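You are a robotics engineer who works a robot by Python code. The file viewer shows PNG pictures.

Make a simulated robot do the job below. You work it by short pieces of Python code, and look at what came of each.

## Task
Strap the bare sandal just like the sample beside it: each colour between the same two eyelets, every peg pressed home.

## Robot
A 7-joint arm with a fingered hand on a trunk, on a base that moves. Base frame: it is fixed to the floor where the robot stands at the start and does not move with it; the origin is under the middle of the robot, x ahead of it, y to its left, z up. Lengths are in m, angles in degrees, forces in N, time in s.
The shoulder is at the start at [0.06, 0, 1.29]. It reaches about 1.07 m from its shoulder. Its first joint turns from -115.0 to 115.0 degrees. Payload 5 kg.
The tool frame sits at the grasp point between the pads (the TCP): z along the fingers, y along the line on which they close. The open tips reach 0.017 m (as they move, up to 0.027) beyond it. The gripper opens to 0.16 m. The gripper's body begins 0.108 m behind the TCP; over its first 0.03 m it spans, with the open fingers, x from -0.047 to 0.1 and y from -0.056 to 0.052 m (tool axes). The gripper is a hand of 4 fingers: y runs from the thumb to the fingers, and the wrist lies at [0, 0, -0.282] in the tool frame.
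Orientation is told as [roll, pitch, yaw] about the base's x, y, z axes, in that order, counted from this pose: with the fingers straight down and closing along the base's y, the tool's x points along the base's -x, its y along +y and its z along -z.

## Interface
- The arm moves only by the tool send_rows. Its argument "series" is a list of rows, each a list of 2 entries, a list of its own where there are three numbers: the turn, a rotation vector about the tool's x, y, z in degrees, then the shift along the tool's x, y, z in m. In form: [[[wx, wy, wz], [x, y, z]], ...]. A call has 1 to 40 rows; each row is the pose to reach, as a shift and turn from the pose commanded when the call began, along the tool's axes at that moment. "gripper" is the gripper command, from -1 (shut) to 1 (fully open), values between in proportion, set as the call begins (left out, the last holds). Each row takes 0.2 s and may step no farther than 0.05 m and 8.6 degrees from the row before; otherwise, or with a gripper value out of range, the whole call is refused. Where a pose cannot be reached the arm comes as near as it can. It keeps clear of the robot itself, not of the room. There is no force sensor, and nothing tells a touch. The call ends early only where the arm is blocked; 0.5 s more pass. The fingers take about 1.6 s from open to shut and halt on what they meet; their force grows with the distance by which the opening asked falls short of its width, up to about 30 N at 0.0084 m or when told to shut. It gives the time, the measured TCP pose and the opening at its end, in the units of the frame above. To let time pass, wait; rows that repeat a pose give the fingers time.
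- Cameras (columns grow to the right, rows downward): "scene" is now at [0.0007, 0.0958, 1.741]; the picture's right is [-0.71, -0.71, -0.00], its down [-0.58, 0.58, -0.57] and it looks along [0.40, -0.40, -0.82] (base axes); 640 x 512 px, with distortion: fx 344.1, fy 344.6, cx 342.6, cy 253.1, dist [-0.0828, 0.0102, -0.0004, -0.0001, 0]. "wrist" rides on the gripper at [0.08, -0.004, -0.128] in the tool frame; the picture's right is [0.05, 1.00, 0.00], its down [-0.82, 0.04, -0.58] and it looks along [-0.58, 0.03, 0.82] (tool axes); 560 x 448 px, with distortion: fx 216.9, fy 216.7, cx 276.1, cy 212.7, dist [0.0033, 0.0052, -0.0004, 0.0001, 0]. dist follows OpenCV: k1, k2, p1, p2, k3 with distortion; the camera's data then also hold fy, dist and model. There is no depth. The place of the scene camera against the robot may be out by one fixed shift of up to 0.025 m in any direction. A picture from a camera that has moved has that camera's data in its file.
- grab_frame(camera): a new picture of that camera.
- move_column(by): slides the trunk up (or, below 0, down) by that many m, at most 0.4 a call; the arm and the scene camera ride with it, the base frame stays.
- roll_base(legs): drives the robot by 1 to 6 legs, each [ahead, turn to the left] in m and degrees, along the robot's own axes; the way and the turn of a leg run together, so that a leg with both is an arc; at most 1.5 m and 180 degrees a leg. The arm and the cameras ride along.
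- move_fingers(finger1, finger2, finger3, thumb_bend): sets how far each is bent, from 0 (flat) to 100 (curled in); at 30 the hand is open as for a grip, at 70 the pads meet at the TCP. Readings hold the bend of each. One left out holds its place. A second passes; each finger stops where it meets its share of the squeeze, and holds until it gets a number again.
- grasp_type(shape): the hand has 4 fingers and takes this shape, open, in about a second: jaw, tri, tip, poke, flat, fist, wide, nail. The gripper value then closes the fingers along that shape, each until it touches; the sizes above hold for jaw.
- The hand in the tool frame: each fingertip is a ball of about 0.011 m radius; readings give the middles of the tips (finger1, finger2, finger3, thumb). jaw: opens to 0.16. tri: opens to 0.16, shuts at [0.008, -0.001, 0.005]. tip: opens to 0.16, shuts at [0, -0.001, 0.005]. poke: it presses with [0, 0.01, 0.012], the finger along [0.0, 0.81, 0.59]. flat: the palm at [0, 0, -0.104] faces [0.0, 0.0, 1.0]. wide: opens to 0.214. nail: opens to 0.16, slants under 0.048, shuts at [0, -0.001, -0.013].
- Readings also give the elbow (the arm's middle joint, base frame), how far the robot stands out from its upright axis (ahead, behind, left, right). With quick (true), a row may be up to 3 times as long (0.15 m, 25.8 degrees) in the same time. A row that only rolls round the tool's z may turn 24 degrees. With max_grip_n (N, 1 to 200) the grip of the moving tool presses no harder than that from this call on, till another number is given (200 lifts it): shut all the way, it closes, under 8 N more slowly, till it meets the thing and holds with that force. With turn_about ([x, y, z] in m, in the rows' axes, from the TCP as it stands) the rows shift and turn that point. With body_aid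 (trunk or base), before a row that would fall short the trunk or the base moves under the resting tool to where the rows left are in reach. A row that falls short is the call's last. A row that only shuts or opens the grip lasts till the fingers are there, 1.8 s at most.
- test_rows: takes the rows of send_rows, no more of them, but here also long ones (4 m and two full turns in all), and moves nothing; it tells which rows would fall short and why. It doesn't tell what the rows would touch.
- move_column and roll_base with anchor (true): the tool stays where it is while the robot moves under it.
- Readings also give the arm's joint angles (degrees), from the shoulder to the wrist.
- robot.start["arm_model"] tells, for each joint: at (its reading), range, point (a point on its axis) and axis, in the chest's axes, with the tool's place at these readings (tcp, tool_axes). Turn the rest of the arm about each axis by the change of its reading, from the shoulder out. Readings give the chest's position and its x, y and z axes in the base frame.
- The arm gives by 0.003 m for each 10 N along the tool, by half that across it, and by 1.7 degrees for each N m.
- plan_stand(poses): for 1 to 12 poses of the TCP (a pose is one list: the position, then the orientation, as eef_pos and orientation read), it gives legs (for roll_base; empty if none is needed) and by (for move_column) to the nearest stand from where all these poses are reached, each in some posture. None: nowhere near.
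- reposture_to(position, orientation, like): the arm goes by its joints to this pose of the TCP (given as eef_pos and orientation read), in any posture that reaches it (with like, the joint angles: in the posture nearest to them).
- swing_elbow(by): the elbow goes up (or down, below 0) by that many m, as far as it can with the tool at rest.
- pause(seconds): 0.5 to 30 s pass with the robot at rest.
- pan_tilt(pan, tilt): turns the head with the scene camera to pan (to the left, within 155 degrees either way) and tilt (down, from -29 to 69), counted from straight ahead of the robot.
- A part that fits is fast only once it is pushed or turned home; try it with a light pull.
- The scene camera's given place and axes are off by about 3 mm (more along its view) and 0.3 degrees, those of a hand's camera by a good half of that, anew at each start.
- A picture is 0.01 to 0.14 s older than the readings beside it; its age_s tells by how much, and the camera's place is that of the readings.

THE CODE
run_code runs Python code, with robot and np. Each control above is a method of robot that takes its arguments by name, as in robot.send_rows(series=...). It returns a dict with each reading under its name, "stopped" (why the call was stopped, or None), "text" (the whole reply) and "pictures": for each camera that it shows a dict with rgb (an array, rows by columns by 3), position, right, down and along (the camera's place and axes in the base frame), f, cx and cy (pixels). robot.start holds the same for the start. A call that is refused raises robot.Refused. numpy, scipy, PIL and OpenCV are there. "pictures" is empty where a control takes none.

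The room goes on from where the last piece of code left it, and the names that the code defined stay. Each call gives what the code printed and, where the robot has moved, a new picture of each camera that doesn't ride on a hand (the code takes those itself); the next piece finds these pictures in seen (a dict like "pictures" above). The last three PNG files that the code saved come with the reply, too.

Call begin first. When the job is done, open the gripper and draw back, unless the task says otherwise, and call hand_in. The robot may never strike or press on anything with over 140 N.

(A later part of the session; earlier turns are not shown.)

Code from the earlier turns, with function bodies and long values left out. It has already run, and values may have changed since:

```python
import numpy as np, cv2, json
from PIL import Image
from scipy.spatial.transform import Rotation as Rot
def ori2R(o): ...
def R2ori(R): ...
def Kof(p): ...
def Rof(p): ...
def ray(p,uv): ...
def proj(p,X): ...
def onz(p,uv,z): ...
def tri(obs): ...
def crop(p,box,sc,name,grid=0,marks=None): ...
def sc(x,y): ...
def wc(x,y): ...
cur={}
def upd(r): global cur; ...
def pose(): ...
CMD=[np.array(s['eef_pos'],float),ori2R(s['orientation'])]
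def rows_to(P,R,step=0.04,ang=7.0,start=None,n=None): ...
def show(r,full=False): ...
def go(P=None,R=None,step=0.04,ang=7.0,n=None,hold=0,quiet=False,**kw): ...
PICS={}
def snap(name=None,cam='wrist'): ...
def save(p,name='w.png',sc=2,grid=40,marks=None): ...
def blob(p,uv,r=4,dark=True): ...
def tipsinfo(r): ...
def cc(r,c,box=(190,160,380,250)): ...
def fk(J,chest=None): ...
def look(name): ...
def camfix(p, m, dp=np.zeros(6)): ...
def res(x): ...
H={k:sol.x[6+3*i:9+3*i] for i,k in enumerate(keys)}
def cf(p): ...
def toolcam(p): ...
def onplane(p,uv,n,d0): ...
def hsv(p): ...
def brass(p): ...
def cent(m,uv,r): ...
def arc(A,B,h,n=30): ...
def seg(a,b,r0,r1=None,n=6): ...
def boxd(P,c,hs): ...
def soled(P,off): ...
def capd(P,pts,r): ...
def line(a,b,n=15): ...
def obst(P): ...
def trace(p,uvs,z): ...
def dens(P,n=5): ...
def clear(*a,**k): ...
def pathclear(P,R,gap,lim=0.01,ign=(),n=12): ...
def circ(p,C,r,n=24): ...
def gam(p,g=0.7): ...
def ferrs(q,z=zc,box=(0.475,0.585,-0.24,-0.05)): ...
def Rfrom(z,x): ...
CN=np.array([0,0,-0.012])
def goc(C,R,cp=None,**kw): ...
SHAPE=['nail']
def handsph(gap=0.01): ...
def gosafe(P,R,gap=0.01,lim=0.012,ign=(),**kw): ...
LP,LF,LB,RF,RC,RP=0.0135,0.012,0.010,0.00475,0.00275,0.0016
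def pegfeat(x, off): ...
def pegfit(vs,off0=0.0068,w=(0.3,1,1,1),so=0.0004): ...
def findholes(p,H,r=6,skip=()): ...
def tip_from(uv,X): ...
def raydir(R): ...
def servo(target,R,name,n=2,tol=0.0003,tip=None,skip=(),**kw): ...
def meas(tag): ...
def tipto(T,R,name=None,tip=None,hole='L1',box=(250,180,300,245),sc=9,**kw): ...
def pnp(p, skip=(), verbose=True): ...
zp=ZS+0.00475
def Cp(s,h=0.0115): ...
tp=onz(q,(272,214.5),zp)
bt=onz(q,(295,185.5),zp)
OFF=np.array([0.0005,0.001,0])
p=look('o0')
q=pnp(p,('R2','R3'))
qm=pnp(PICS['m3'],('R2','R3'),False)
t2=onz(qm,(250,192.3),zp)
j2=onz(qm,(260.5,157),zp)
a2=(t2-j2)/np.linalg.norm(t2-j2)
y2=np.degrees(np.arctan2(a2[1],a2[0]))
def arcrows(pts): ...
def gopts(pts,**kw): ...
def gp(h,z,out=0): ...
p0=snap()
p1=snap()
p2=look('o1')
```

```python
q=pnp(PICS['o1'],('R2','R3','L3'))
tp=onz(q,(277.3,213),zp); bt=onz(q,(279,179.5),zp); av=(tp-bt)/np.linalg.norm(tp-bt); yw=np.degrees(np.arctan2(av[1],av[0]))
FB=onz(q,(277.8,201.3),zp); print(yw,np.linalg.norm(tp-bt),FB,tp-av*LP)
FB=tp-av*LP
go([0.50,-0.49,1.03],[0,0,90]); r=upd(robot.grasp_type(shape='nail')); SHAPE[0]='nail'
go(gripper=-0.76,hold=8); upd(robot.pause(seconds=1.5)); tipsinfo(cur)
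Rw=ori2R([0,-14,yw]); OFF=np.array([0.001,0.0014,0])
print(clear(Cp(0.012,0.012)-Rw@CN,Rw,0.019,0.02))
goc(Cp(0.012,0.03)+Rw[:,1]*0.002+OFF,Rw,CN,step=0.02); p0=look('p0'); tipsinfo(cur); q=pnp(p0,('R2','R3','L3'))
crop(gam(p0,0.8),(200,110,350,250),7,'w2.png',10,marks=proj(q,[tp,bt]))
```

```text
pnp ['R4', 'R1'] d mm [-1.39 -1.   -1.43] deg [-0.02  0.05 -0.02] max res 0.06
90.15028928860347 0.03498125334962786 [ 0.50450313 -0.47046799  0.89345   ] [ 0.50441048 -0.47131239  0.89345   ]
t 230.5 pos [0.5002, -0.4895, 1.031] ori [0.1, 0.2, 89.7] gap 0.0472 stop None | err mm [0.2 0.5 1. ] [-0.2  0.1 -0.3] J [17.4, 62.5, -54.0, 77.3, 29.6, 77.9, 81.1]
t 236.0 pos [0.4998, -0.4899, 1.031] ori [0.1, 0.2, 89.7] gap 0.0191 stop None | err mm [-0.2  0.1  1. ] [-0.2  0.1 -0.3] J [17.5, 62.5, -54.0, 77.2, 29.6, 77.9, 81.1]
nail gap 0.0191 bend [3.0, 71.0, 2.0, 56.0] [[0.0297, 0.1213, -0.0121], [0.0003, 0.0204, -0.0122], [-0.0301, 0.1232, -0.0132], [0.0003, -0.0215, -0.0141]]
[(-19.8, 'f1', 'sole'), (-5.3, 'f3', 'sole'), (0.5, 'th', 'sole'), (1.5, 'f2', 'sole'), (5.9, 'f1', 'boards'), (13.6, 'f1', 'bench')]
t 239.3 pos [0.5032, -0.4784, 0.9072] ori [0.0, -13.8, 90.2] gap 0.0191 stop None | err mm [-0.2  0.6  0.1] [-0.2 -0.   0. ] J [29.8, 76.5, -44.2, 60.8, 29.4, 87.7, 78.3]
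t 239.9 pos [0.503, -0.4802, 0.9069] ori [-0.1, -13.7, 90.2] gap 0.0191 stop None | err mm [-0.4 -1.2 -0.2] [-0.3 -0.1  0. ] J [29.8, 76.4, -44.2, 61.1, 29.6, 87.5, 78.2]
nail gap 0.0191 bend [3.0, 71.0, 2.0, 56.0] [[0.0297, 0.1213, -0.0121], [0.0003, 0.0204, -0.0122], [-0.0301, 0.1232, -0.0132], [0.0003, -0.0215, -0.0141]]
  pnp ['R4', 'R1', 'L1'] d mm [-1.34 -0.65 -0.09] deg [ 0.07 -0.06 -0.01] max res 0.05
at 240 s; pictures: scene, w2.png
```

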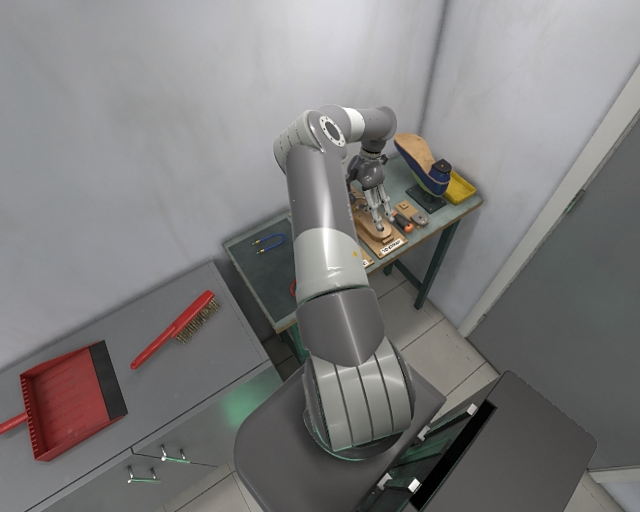

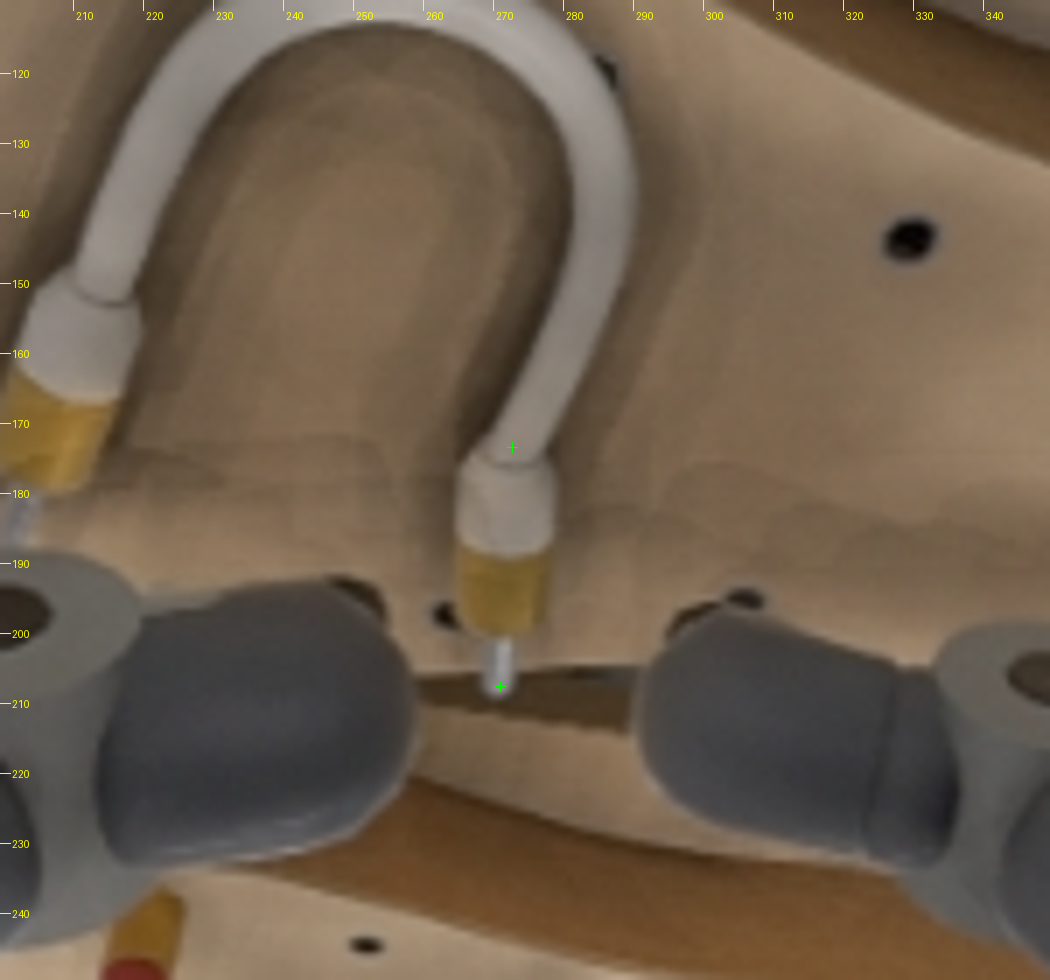

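```python
Rw=ori2R([0,-10,yw])
goc(Cp(0.0125,0.0113)+Rw[:,1]*0.0005+OFF,Rw,CN,step=0.005); p1=look('p1'); 
go(CMD[0]-Rw[:,1]*0.001,gripper=-1,max_grip_n=4,hold=2); tipsinfo(cur); p2=look('p2')
go(CMD[0]+[0,0,0.032],step=0.008); tipsinfo(cur); p3=look('p3')
Image.fromarray(np.hstack([crop(gam(x,0.8),(190,110,320,250),3.6,None,10) for x in(p1,p2,p3)])).save('w2.png')
```

```text
t 241.1 pos [0.505, -0.4818, 0.8905] ori [-0.3, -9.9, 90.4] gap 0.019 stop None | err mm [ 0.1 -1.5  2.3] [-0.1 -0.3  0.2] J [27.4, 76.5, -44.7, 64.6, 33.5, 80.3, 79.8]
t 241.7 pos [0.5047, -0.4817, 0.8906] ori [-0.3, -9.9, 90.4] gap 0.0191 stop None | err mm [-0.2 -1.4  2.4] [-0.1 -0.3  0.2] J [27.4, 76.5, -44.7, 64.7, 33.6, 80.2, 79.8]
t 242.8 pos [0.5064, -0.4809, 0.89] ori [0.0, -9.9, 90.3] gap 0.0019 stop None | err mm [ 0.5 -0.6  1.8] [-0.1 -0.   0.1] J [27.3, 76.8, -44.9, 64.1, 33.2, 80.6, 80.2]
nail gap 0.0019 bend [3.0, 74.0, 3.0, 60.0] [[0.0297, 0.1218, -0.0123], [-0.0001, 0.0112, -0.0114], [-0.0299, 0.1213, -0.0124], [0.0001, -0.0153, -0.0136]]
t 243.4 pos [0.5056, -0.4807, 0.8886] ori [0.5, -9.8, 90.3] gap 0.0019 stop None | err mm [-0.3 -0.4  0.4] [-0.2  0.5  0.2] J [27.2, 76.9, -45.0, 63.9, 32.9, 80.8, 80.5]
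t 244.7 pos [0.5048, -0.4804, 0.9195] ori [-0.2, -9.9, 90.1] gap 0.0021 stop None | err mm [-1.1 -0.1 -0.7] [-0.1 -0.2 -0.1] J [26.6, 73.8, -45.6, 65.8, 31.3, 82.5, 79.6]
nail gap 0.0021 bend [15.0, 74.0, 15.0, 60.0] [[0.0301, 0.1103, -0.003], [-0.0001, 0.0112, -0.0114], [-0.0306, 0.1087, -0.0035], [0.0, -0.0147, -0.0127]]
t 245.5 pos [0.5049, -0.4805, 0.9191] ori [-0.1, -9.9, 90.1] gap 0.0021 stop None | err mm [-1.  -0.2 -1.1] [-0.1 -0.1 -0.1] J [26.7, 73.9, -45.5, 65.6, 31.2, 82.6, 79.6]
at 246 s; pictures: scene, w2.png
```

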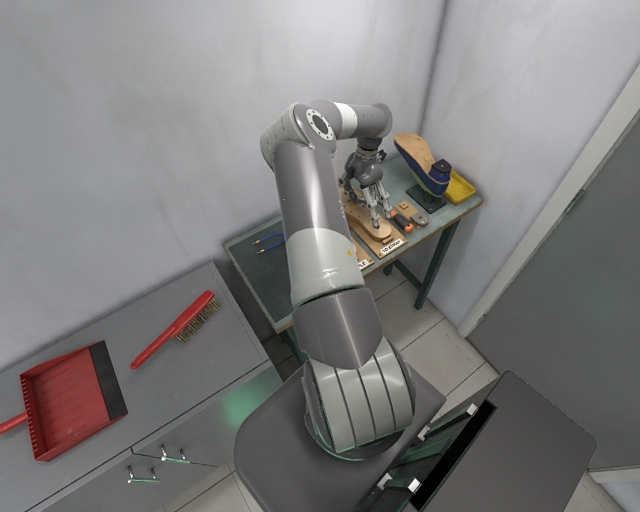

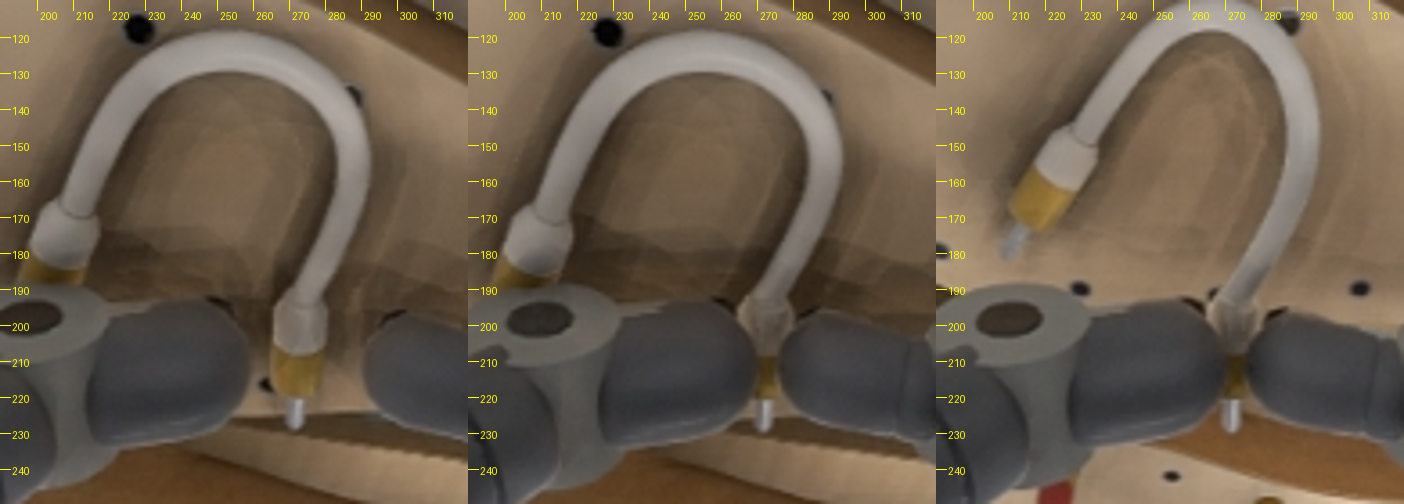

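```python
go(CMD[0]+[0,0,0.04],step=0.01); p4=look('p4')
for n in('p1','p2'):
    q=pnp(PICS[n],('R2','R3','L3')); 
    X=onz(q,(272.3,226.8),zp); print(n,(q['R'].T@(X-q['P'])*1000).round(1),q['P'].round(4), ((X-(tp-av*RP))*1000).round(1))
Image.fromarray(np.hstack([crop(gam(PICS[x],0.6),(255,185,290,240),14,None,5) for x in('p2','p4')])).save('w3.png')
crop(gam(p4,0.8),(190,90,340,250),6,'w2.png',10)
```

```text
t 246.9 pos [0.5058, -0.4809, 0.9607] ori [-0.1, -9.9, 90.1] gap 0.0021 stop None | err mm [-0.1 -0.6  0.5] [-0.1 -0.1 -0.1] J [25.6, 70.1, -47.4, 67.2, 28.5, 86.1, 78.5]
t 247.8 pos [0.506, -0.4809, 0.9604] ori [-0.1, -9.9, 90.1] gap 0.0021 stop None | err mm [ 0.1 -0.6  0.2] [-0.1 -0.1 -0.1] J [25.6, 70.1, -47.4, 67.1, 28.5, 86.2, 78.5]
  pnp ['R4', 'R1'] d mm [-1.54 -0.94 -0.2 ] deg [ 0.01  0.01 -0.02] max res 0.01
p1 [-24.9  -1.    1.2] [ 0.5032 -0.4826  0.8904] [-0.4  1.5  0. ]
  pnp ['R1', 'L1'] d mm [-2.03 -1.81  0.62] deg [ 0.09 -0.04 -0.03] max res 0.09
p2 [-23.5  -1.   -0.4] [ 0.5037 -0.4823  0.889 ] [0.2 0.2 0. ]
at 249 s; pictures: scene, w3.png, w2.png
```

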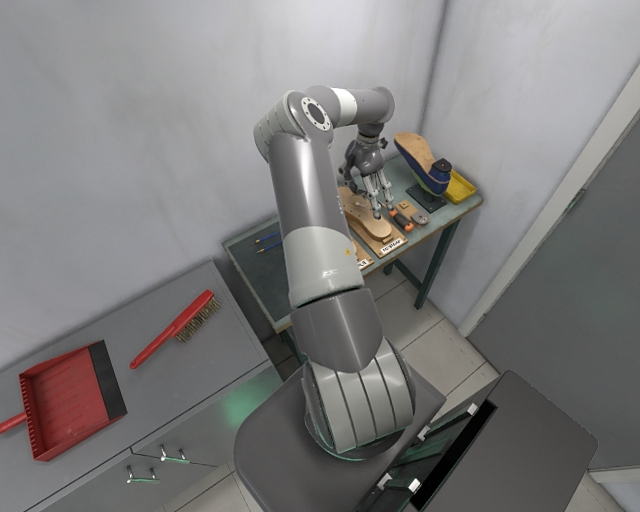

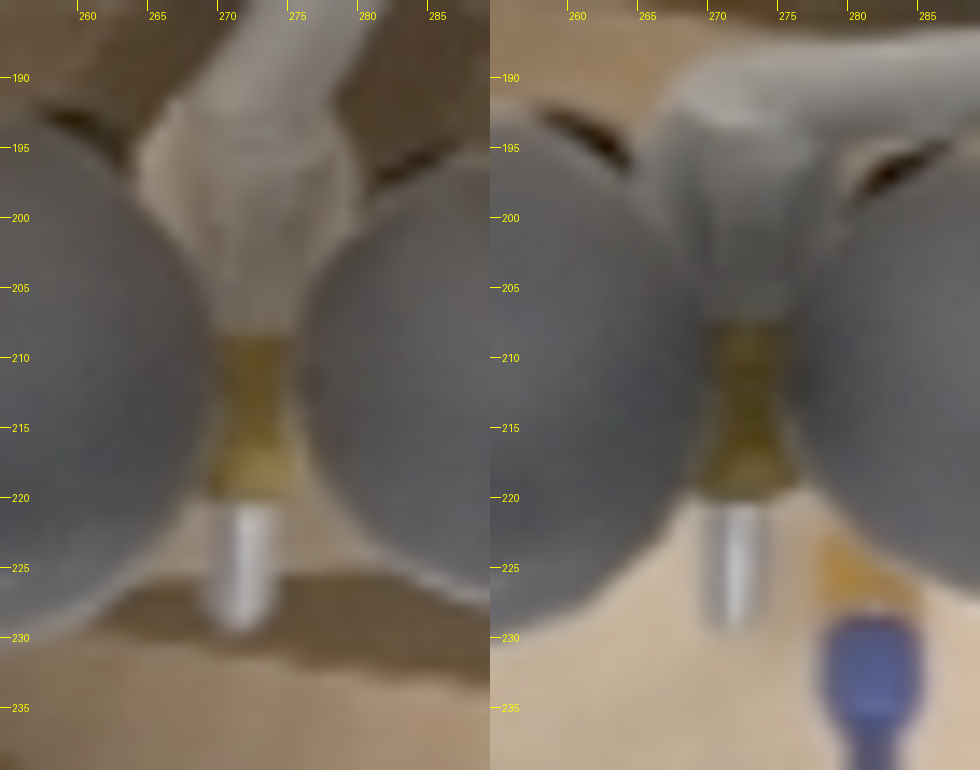

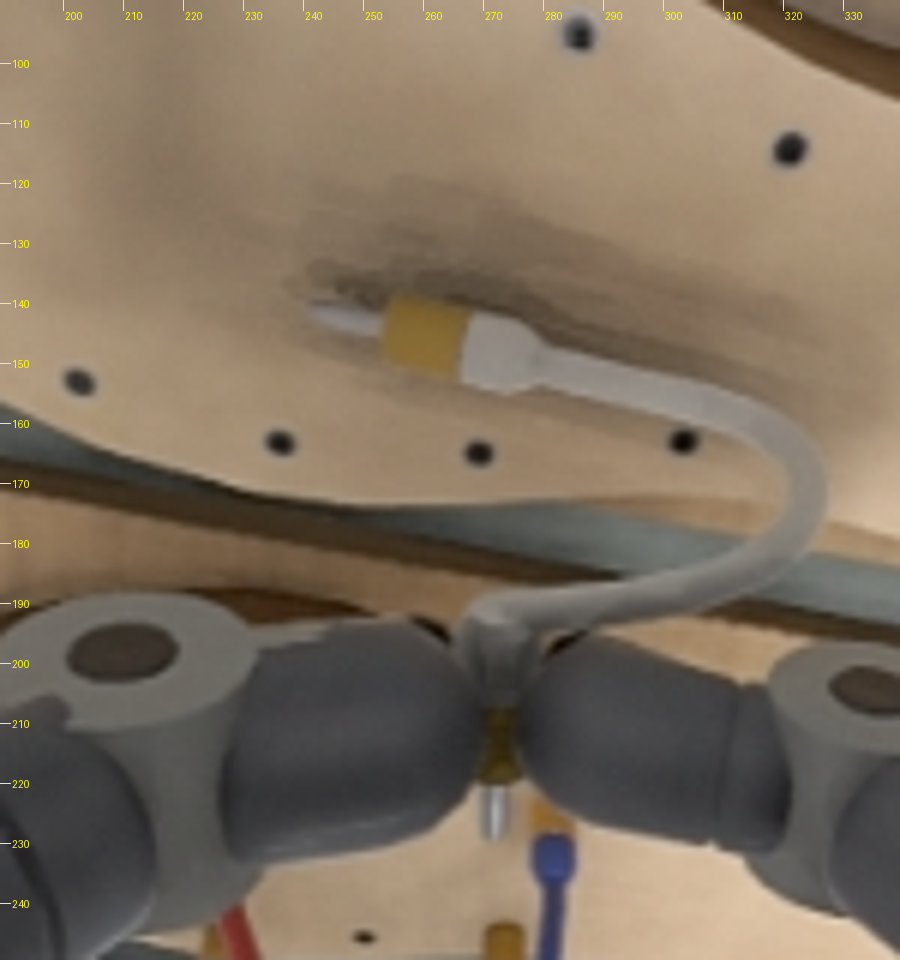

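```python
TIP=tip_from((271.9,227.2),np.array([-0.0237,-0.001,-0.0004])); print(TIP); pegfit([194,207.5,220.3,229.7])
gosafe([0.53,-0.50,1.0],[0,30,150],0.003,ang=5)
Ri=ori2R([0,76,190])
gosafe(H['R1']+[0,0,0.05]-Ri@TIP,Ri,0.003,ang=4)
p=look('q0'); save(p); q=pnp(p)
sc_=robot.grab_frame(camera='scene')['pictures']['scene']; crop(sc_,(310,140,410,220),11,'w3.png',10)
```

```text
[-0.02385068 -0.00127787 -0.00051696]
  pivot 7.3 s 11.3 off 6.8 res [-0.6 -0.1  0.2 -0.1]
t 253.0 pos [0.5302, -0.5011, 1.0005] ori [0.2, 30.0, 150.0] gap 0.0013 stop None | err mm [ 0.2 -1.1  0.5] [-0.1  0.1 -0.1] J [36.2, 45.0, -18.9, 101.6, 71.8, 25.1, -4.2]
t 257.1 pos [0.5703, -0.5336, 0.9632] ori [0.8, 75.9, -169.1] gap 0.0013 stop None | err mm [0.6 0.5 1.3] [-0.2  0.1  0.1] J [70.8, 76.7, 5.3, 71.1, 65.3, 80.7, -79.9]
t 257.9 pos [0.5701, -0.5341, 0.9629] ori [0.7, 75.9, -169.2] gap 0.0013 stop None | err mm [ 0.4 -0.   1. ] [-0.2  0.1  0.1] J [70.9, 76.7, 5.3, 71.1, 65.3, 80.7, -79.8]
  pnp ['R3', 'R2', 'R1'] d mm [-0.26 -0.72 -0.29] deg [-0.03  0.02 -0.1 ] max res 0.08
at 258 s; pictures: scene, w.png, w3.png
```

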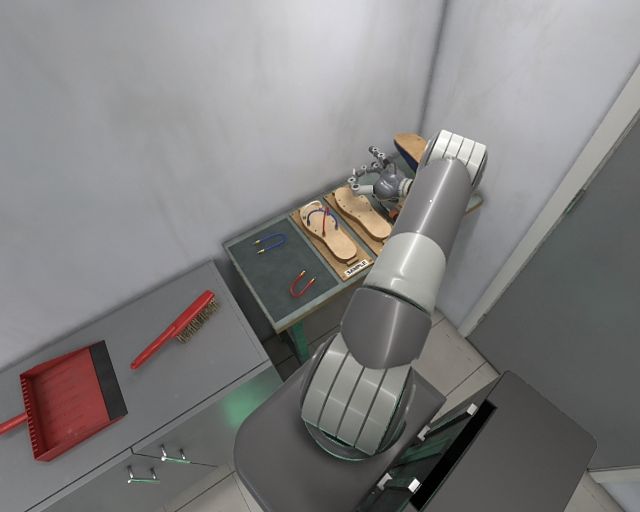

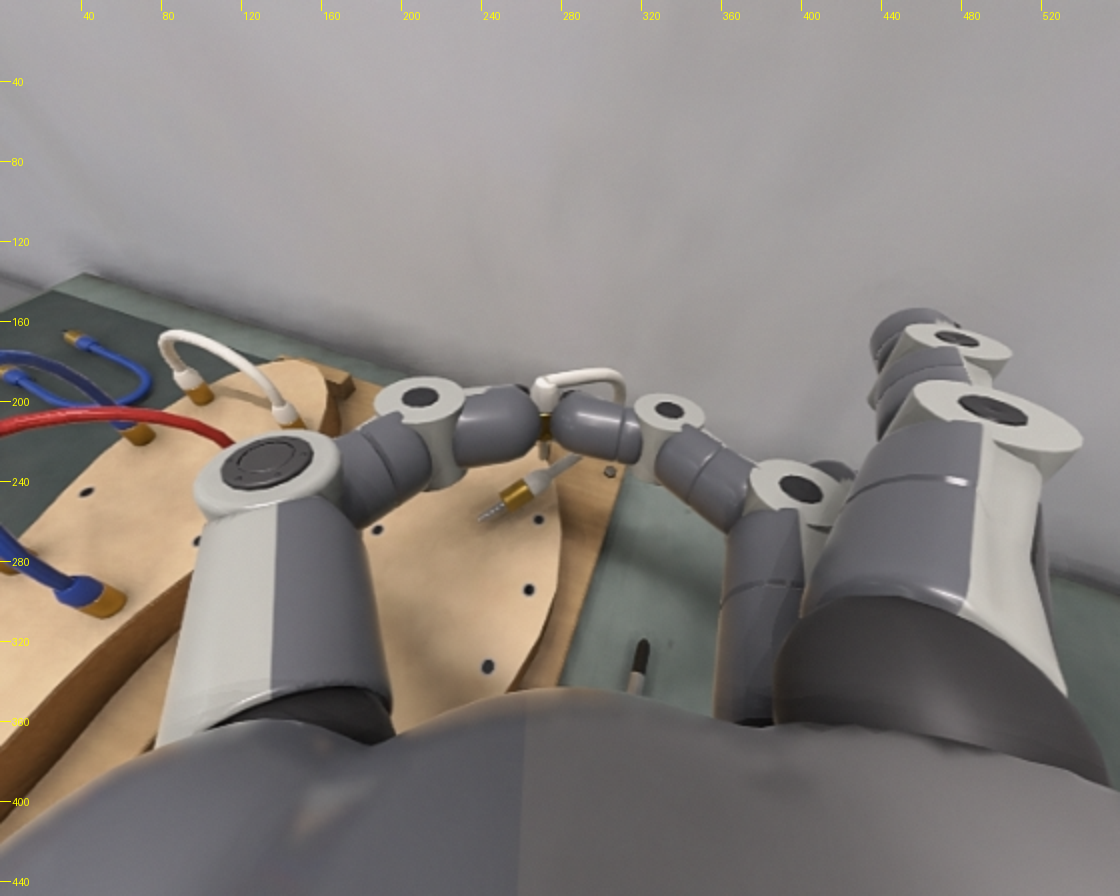

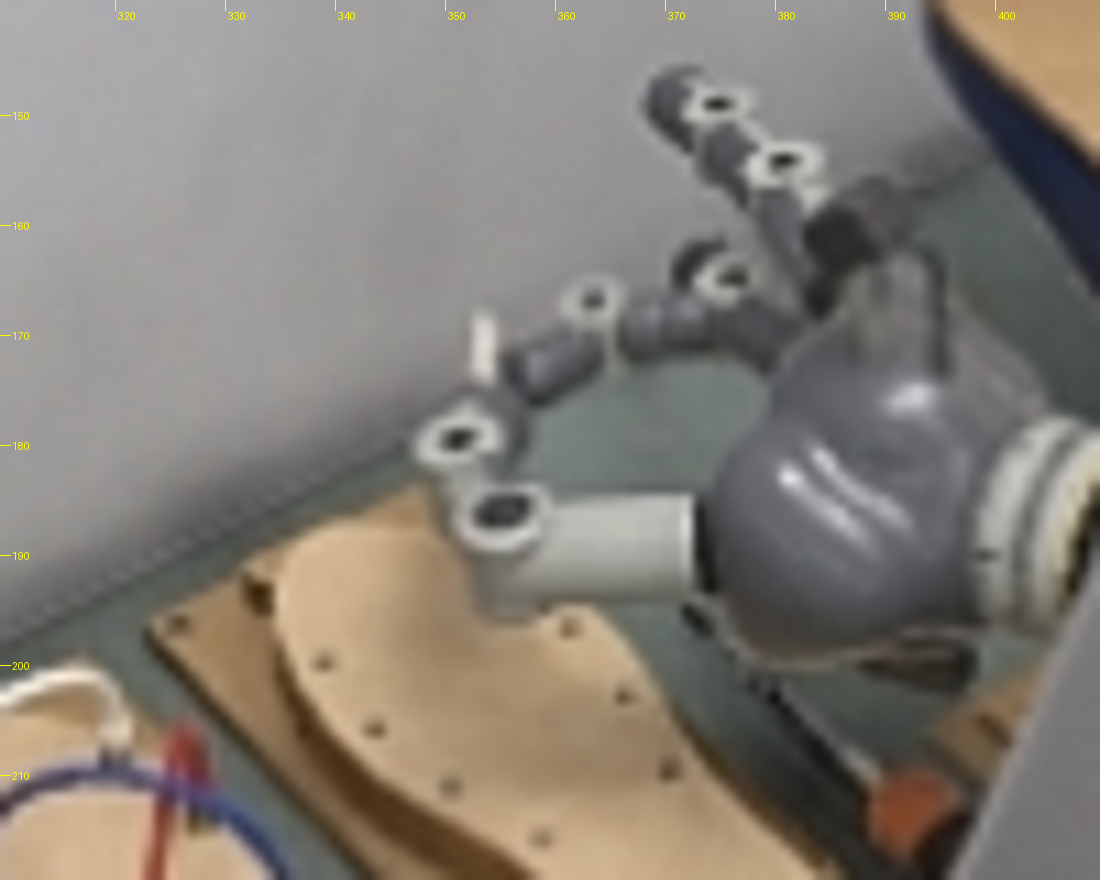

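```python
gosafe([0.55,-0.51,0.99],[0,45,180],0.003,ang=5)
gosafe([0.505,-0.505,0.96],[0,0,165],0.003,ang=5)
p=look('r0'); q=pnp(p); save(p)
sc_=robot.grab_frame(camera='scene')['pictures']['scene']; crop(sc_,(310,150,410,230),11,'w3.png',10)
```

```text
t 259.7 pos [0.55, -0.5108, 0.9897] ori [0.0, 45.0, -180.0] gap 0.0013 stop None | err mm [ 0.  -0.8 -0.3] [0. 0. 0.] J [54.2, 53.4, -8.3, 92.7, 72.1, 50.5, -52.6]
t 262.6 pos [0.5058, -0.504, 0.9596] ori [-0.2, 0.0, 164.9] gap 0.0013 stop None | err mm [ 0.8  1.  -0.4] [ 0.2 -0.1 -0.1] J [25.6, 65.0, -40.7, 72.6, 25.5, 68.2, 13.5]
t 263.5 pos [0.506, -0.5038, 0.9592] ori [-0.3, 0.0, 164.9] gap 0.0011 stop None | err mm [ 1.   1.2 -0.8] [ 0.3 -0.1 -0.1] J [25.7, 65.0, -40.6, 72.6, 25.6, 68.2, 13.4]
  pnp ['R3', 'R2', 'R1', 'L3', 'L2', 'L1'] d mm [-0.71 -1.69  0.16] deg [-0.04  0.06  0.11] max res 0.56
at 264 s; pictures: scene, w.png, w3.png
```

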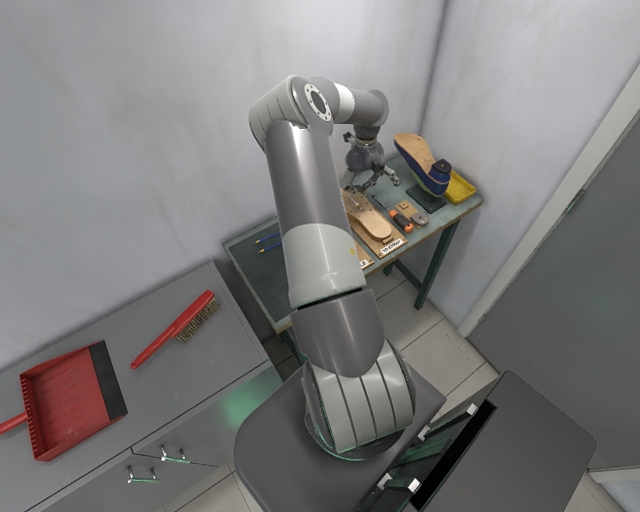

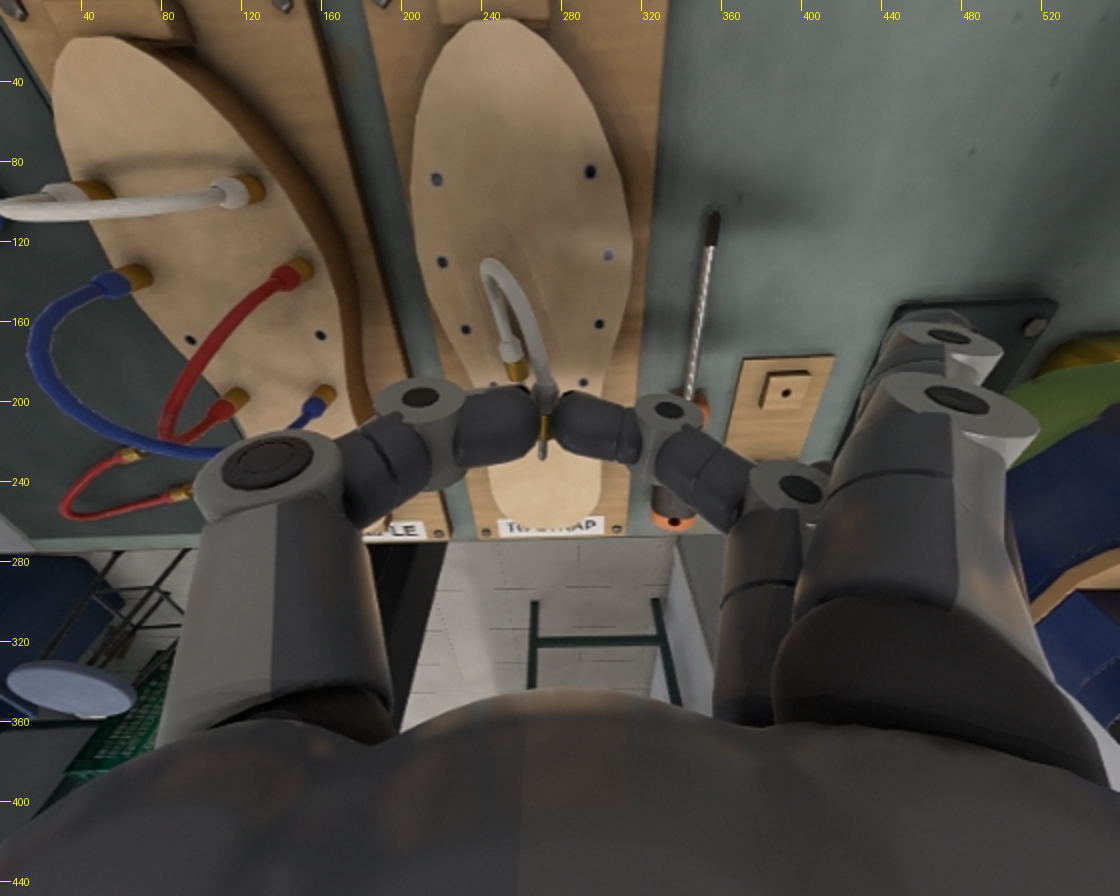

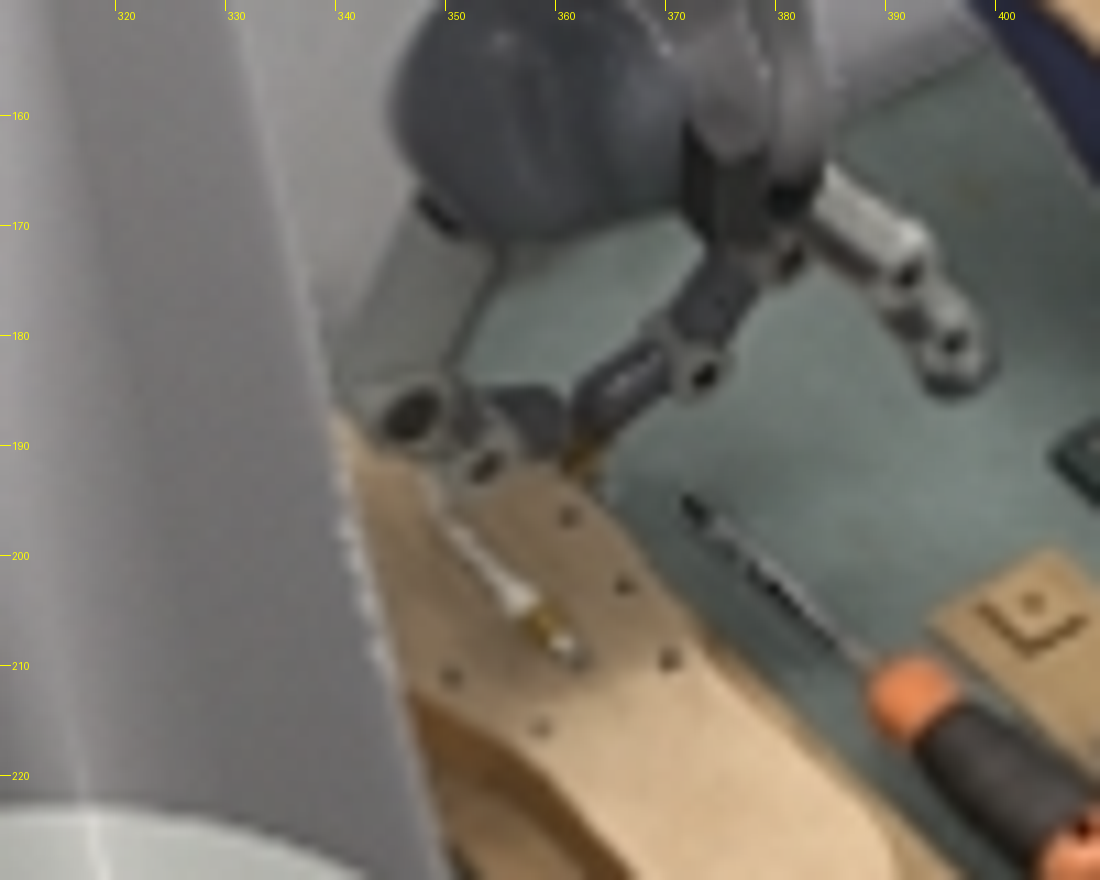

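```python
crop(gam(p,0.8),(220,110,300,240),8,'w2.png',10)
Pf,e=tri([(q,(257.5,184.5)),(sc_,(358.3,206.2))]); print(Pf,e, onz(q,(257.5,184.5),0.915))
print('scene bias', proj(sc_,H['L3']),proj(sc_,H['R4']),proj(sc_,H['L4']))
dxy=np.array([0.463,-0.503,0])-Pf*[1,1,0]
P1=CMD[0]+dxy
go(P1,step=0.005); p=look('r1'); q=pnp(p)
go(P1+[0,0,-0.02],step=0.004); p2=look('r2')
Image.fromarray(np.hstack([crop(gam(x,0.8),(200,100,330,250),5,None,10) for x in(p,p2)])).save('w3.png')
```

```text
[ 0.49866299 -0.48129619  0.90825428] [array([-6.8, -3.6]), array([ 2.1, -0.4])] [ 0.4970732  -0.48787215  0.915     ]
scene bias [[354.02752348 210.72844016]] [[373.63141137 209.19774619]] [[362.2086193  215.47025119]]
t 265.8 pos [0.4696, -0.5265, 0.9592] ori [-0.3, 0.1, 164.9] gap 0.0011 stop None | err mm [ 0.3  0.2 -0.8] [ 0.3 -0.2 -0.1] J [29.0, 64.2, -40.2, 74.3, 25.7, 67.1, 9.8]
t 266.8 pos [0.4697, -0.5264, 0.9592] ori [-0.3, 0.0, 164.9] gap 0.0011 stop None | err mm [ 0.4  0.3 -0.8] [ 0.3 -0.1 -0.1] J [29.0, 64.2, -40.2, 74.3, 25.7, 67.1, 9.8]
  pnp ['R3', 'R2', 'R1', 'L4', 'L3', 'L2', 'L1'] d mm [-0.51 -1.17 -0.12] deg [-0.09  0.    0.03] max res 0.12
t 268.2 pos [0.4697, -0.5264, 0.9399] ori [-0.3, 0.0, 165.0] gap 0.0011 stop None | err mm [ 0.4  0.3 -0.1] [ 0.3 -0.1  0. ] J [29.5, 66.0, -39.4, 73.7, 26.9, 65.5, 10.1]
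t 269.1 pos [0.4692, -0.5259, 0.94] ori [-0.3, 0.1, 165.0] gap 0.0011 stop None | err mm [-0.1  0.8  0. ] [ 0.3 -0.2  0. ] J [29.5, 65.9, -39.3, 74.0, 27.0, 65.3, 10.1]
at 270 s; pictures: scene, w2.png, w3.png
```

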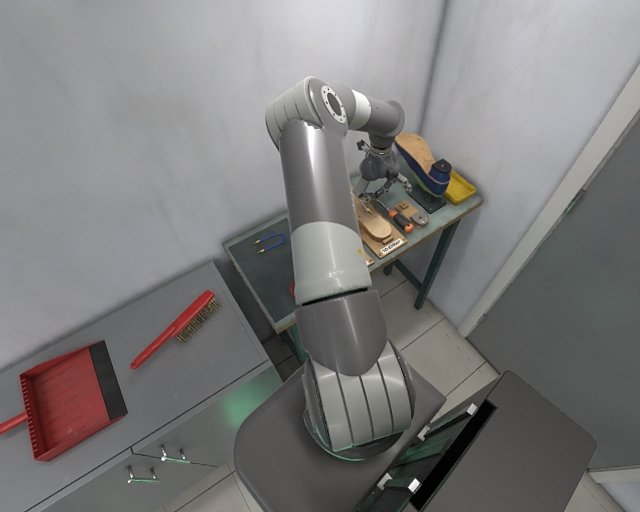

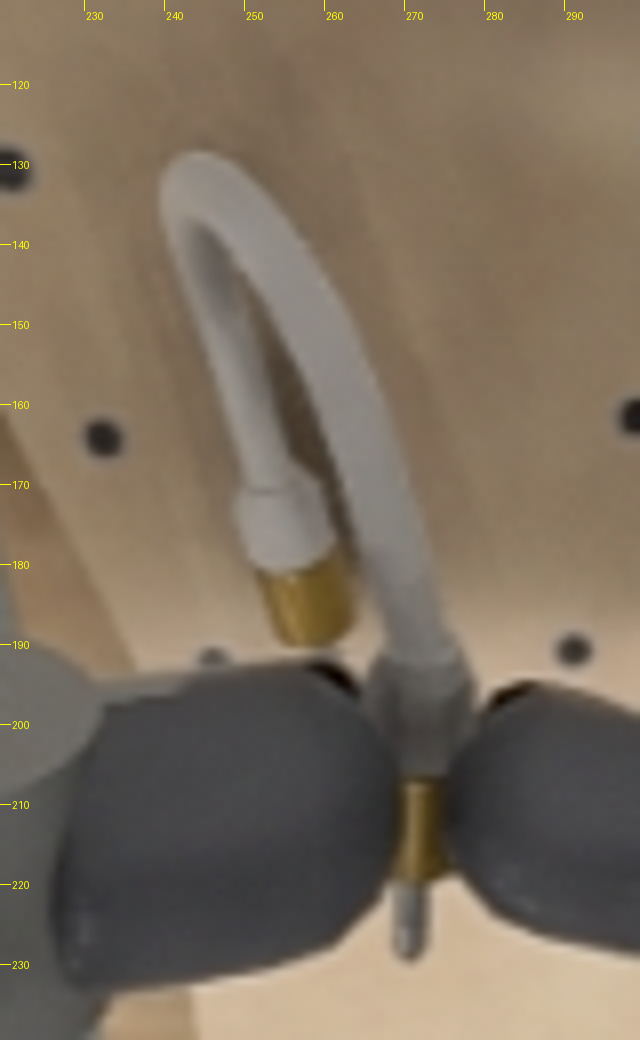

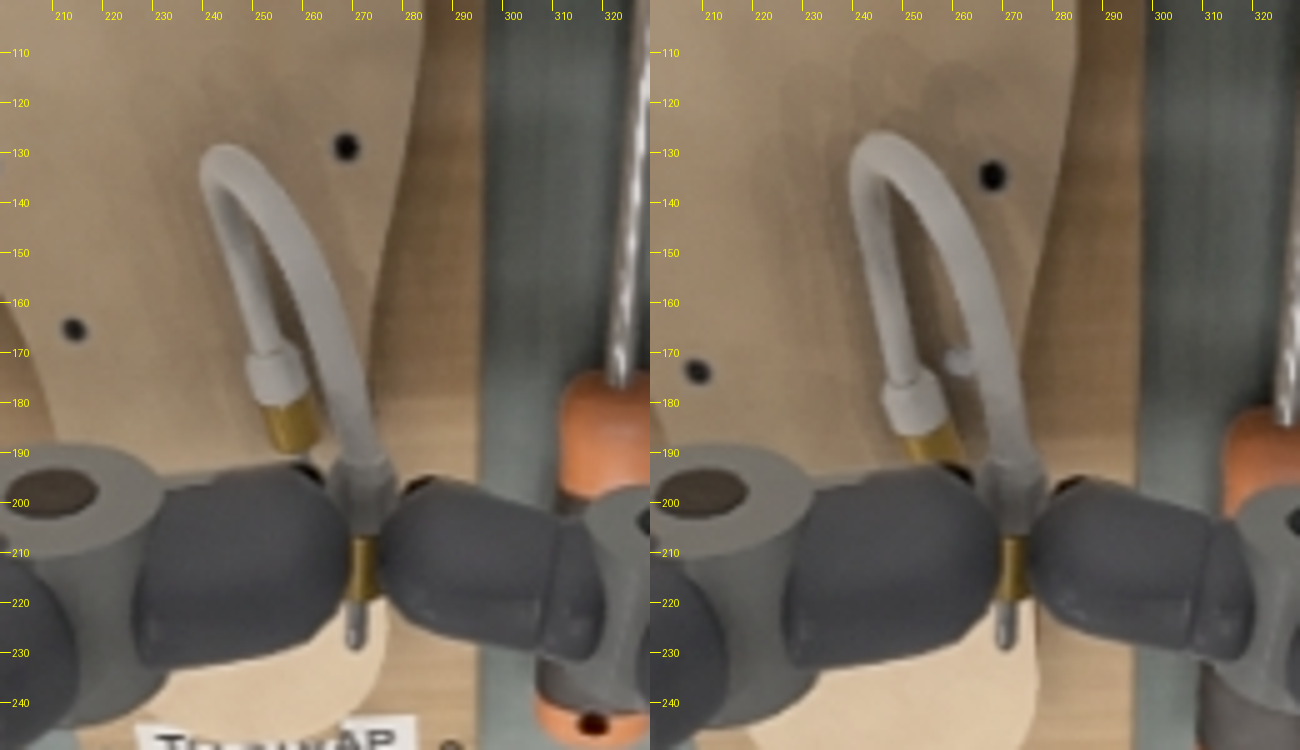

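```python
pts=[]
for t in np.linspace(0,1,21)[1:]:
    an=np.radians(-18+108*t)
    pts.append((np.array([0.4695+0.002*t,-0.511+0.045*np.sin(an),0.8895+0.0505*(np.cos(an)/np.cos(np.radians(18)) if an>np.radians(18) else 1)]),ori2R([0,0,165-8*t])))
print(clear(*pts[-1],0.012,0.012))
gopts(pts[:12]); p1=snap('r3'); gopts(pts[12:]); p2=look('r4')
Image.fromarray(np.hstack([crop(gam(x,0.8),(220,100,370,250),4.5,None,10) for x in(p1,p2)])).save('w3.png')
```

```text
[(2.1, 'th', 'sole'), (2.3, 'f2', 'sole'), (2.6, 'f3', 'handle'), (9.5, 'f1', 'shaft'), (10.3, 'th', 'sstraps')]
t 273.0 pos [0.4714, -0.4772, 0.9247] ori [-0.2, 0.2, 160.1] gap 0.0011 stop None | err mm [ 0.7  1.  -1.1] [ 0.1 -0.3 -0.1] J [24.1, 63.4, -39.3, 83.4, 31.8, 59.0, 15.2]
t 275.1 pos [0.474, -0.4674, 0.8961] ori [0.4, 0.3, 157.0] gap 0.0044 stop None | err mm [ 2.5 -1.4  6.6] [-0.5 -0.1 -0. ] J [23.1, 65.8, -38.7, 84.1, 35.1, 55.8, 18.6]
t 275.7 pos [0.474, -0.4674, 0.8961] ori [0.4, 0.3, 157.0] gap 0.0044 stop None | err mm [ 2.5 -1.4  6.6] [-0.5 -0.1 -0. ] J [23.0, 65.8, -38.7, 84.1, 35.0, 55.8, 18.6]
at 276 s; pictures: scene, w3.png
```

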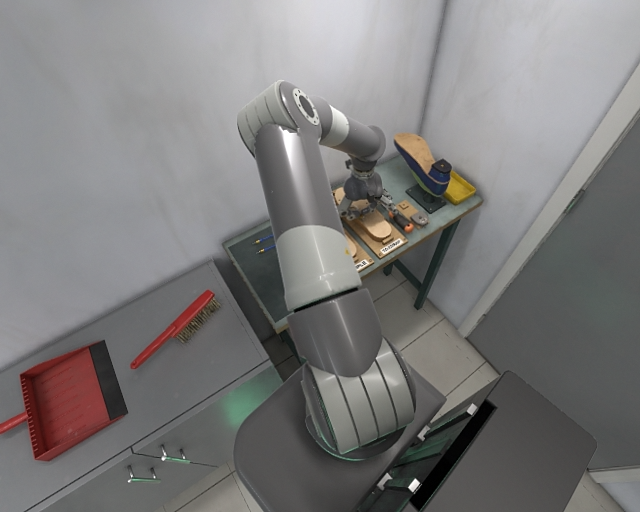

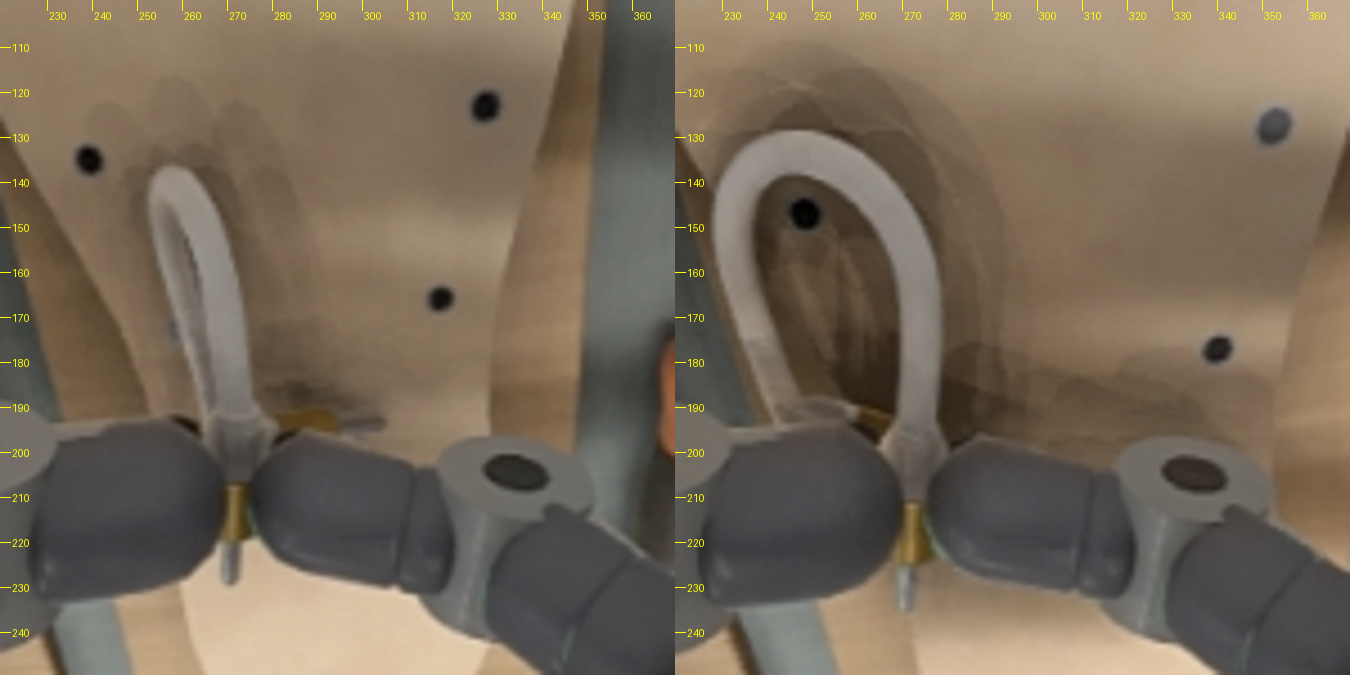

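```python
go(CMD[0]+[0,0,0.012],step=0.004); tipsinfo(cur); p1=snap('r5')
go(CMD[0]+[0,-0.02,0.06],step=0.008); tipsinfo(cur); p2=look('r6')
Image.fromarray(np.hstack([crop(gam(x,0.8),(200,100,350,250),4.5,None,10) for x in(p1,p2)])).save('w3.png')
sc_=robot.grab_frame(camera='scene')['pictures']['scene']; crop(sc_,(320,160,410,240),11,'w2.png',10)
```

```text
t 277.0 pos [0.4729, -0.4669, 0.9018] ori [0.3, 0.0, 157.1] gap 0.0015 stop None | err mm [ 1.4 -0.9  0.3] [-0.3  0.1  0.1] J [22.8, 65.3, -38.9, 84.4, 34.5, 56.2, 18.7]
nail gap 0.0015 bend [17.0, 74.0, 17.0, 60.0] [[0.0298, 0.107, -0.0021], [0.0003, 0.0099, -0.0111], [-0.0306, 0.107, -0.0016], [-0.0001, -0.0153, -0.0143]]
t 279.0 pos [0.4713, -0.4868, 0.9619] ori [0.3, 0.1, 157.0] gap 0.0014 stop None | err mm [-0.2 -0.8  0.4] [-0.3  0.  -0. ] J [23.0, 60.9, -42.1, 82.8, 28.8, 63.4, 18.0]
nail gap 0.0014 bend [14.0, 74.0, 15.0, 60.0] [[0.0291, 0.1103, -0.0033], [0.0003, 0.0099, -0.0111], [-0.0299, 0.109, -0.0032], [-0.0001, -0.0153, -0.0143]]
t 279.8 pos [0.4715, -0.4868, 0.9614] ori [0.3, 0.0, 157.1] gap 0.0014 stop None | err mm [ 0.  -0.8 -0.1] [-0.3  0.1  0.1] J [23.0, 60.9, -42.1, 82.8, 28.8, 63.4, 18.0]
at 280 s; pictures: scene, w3.png, w2.png
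```

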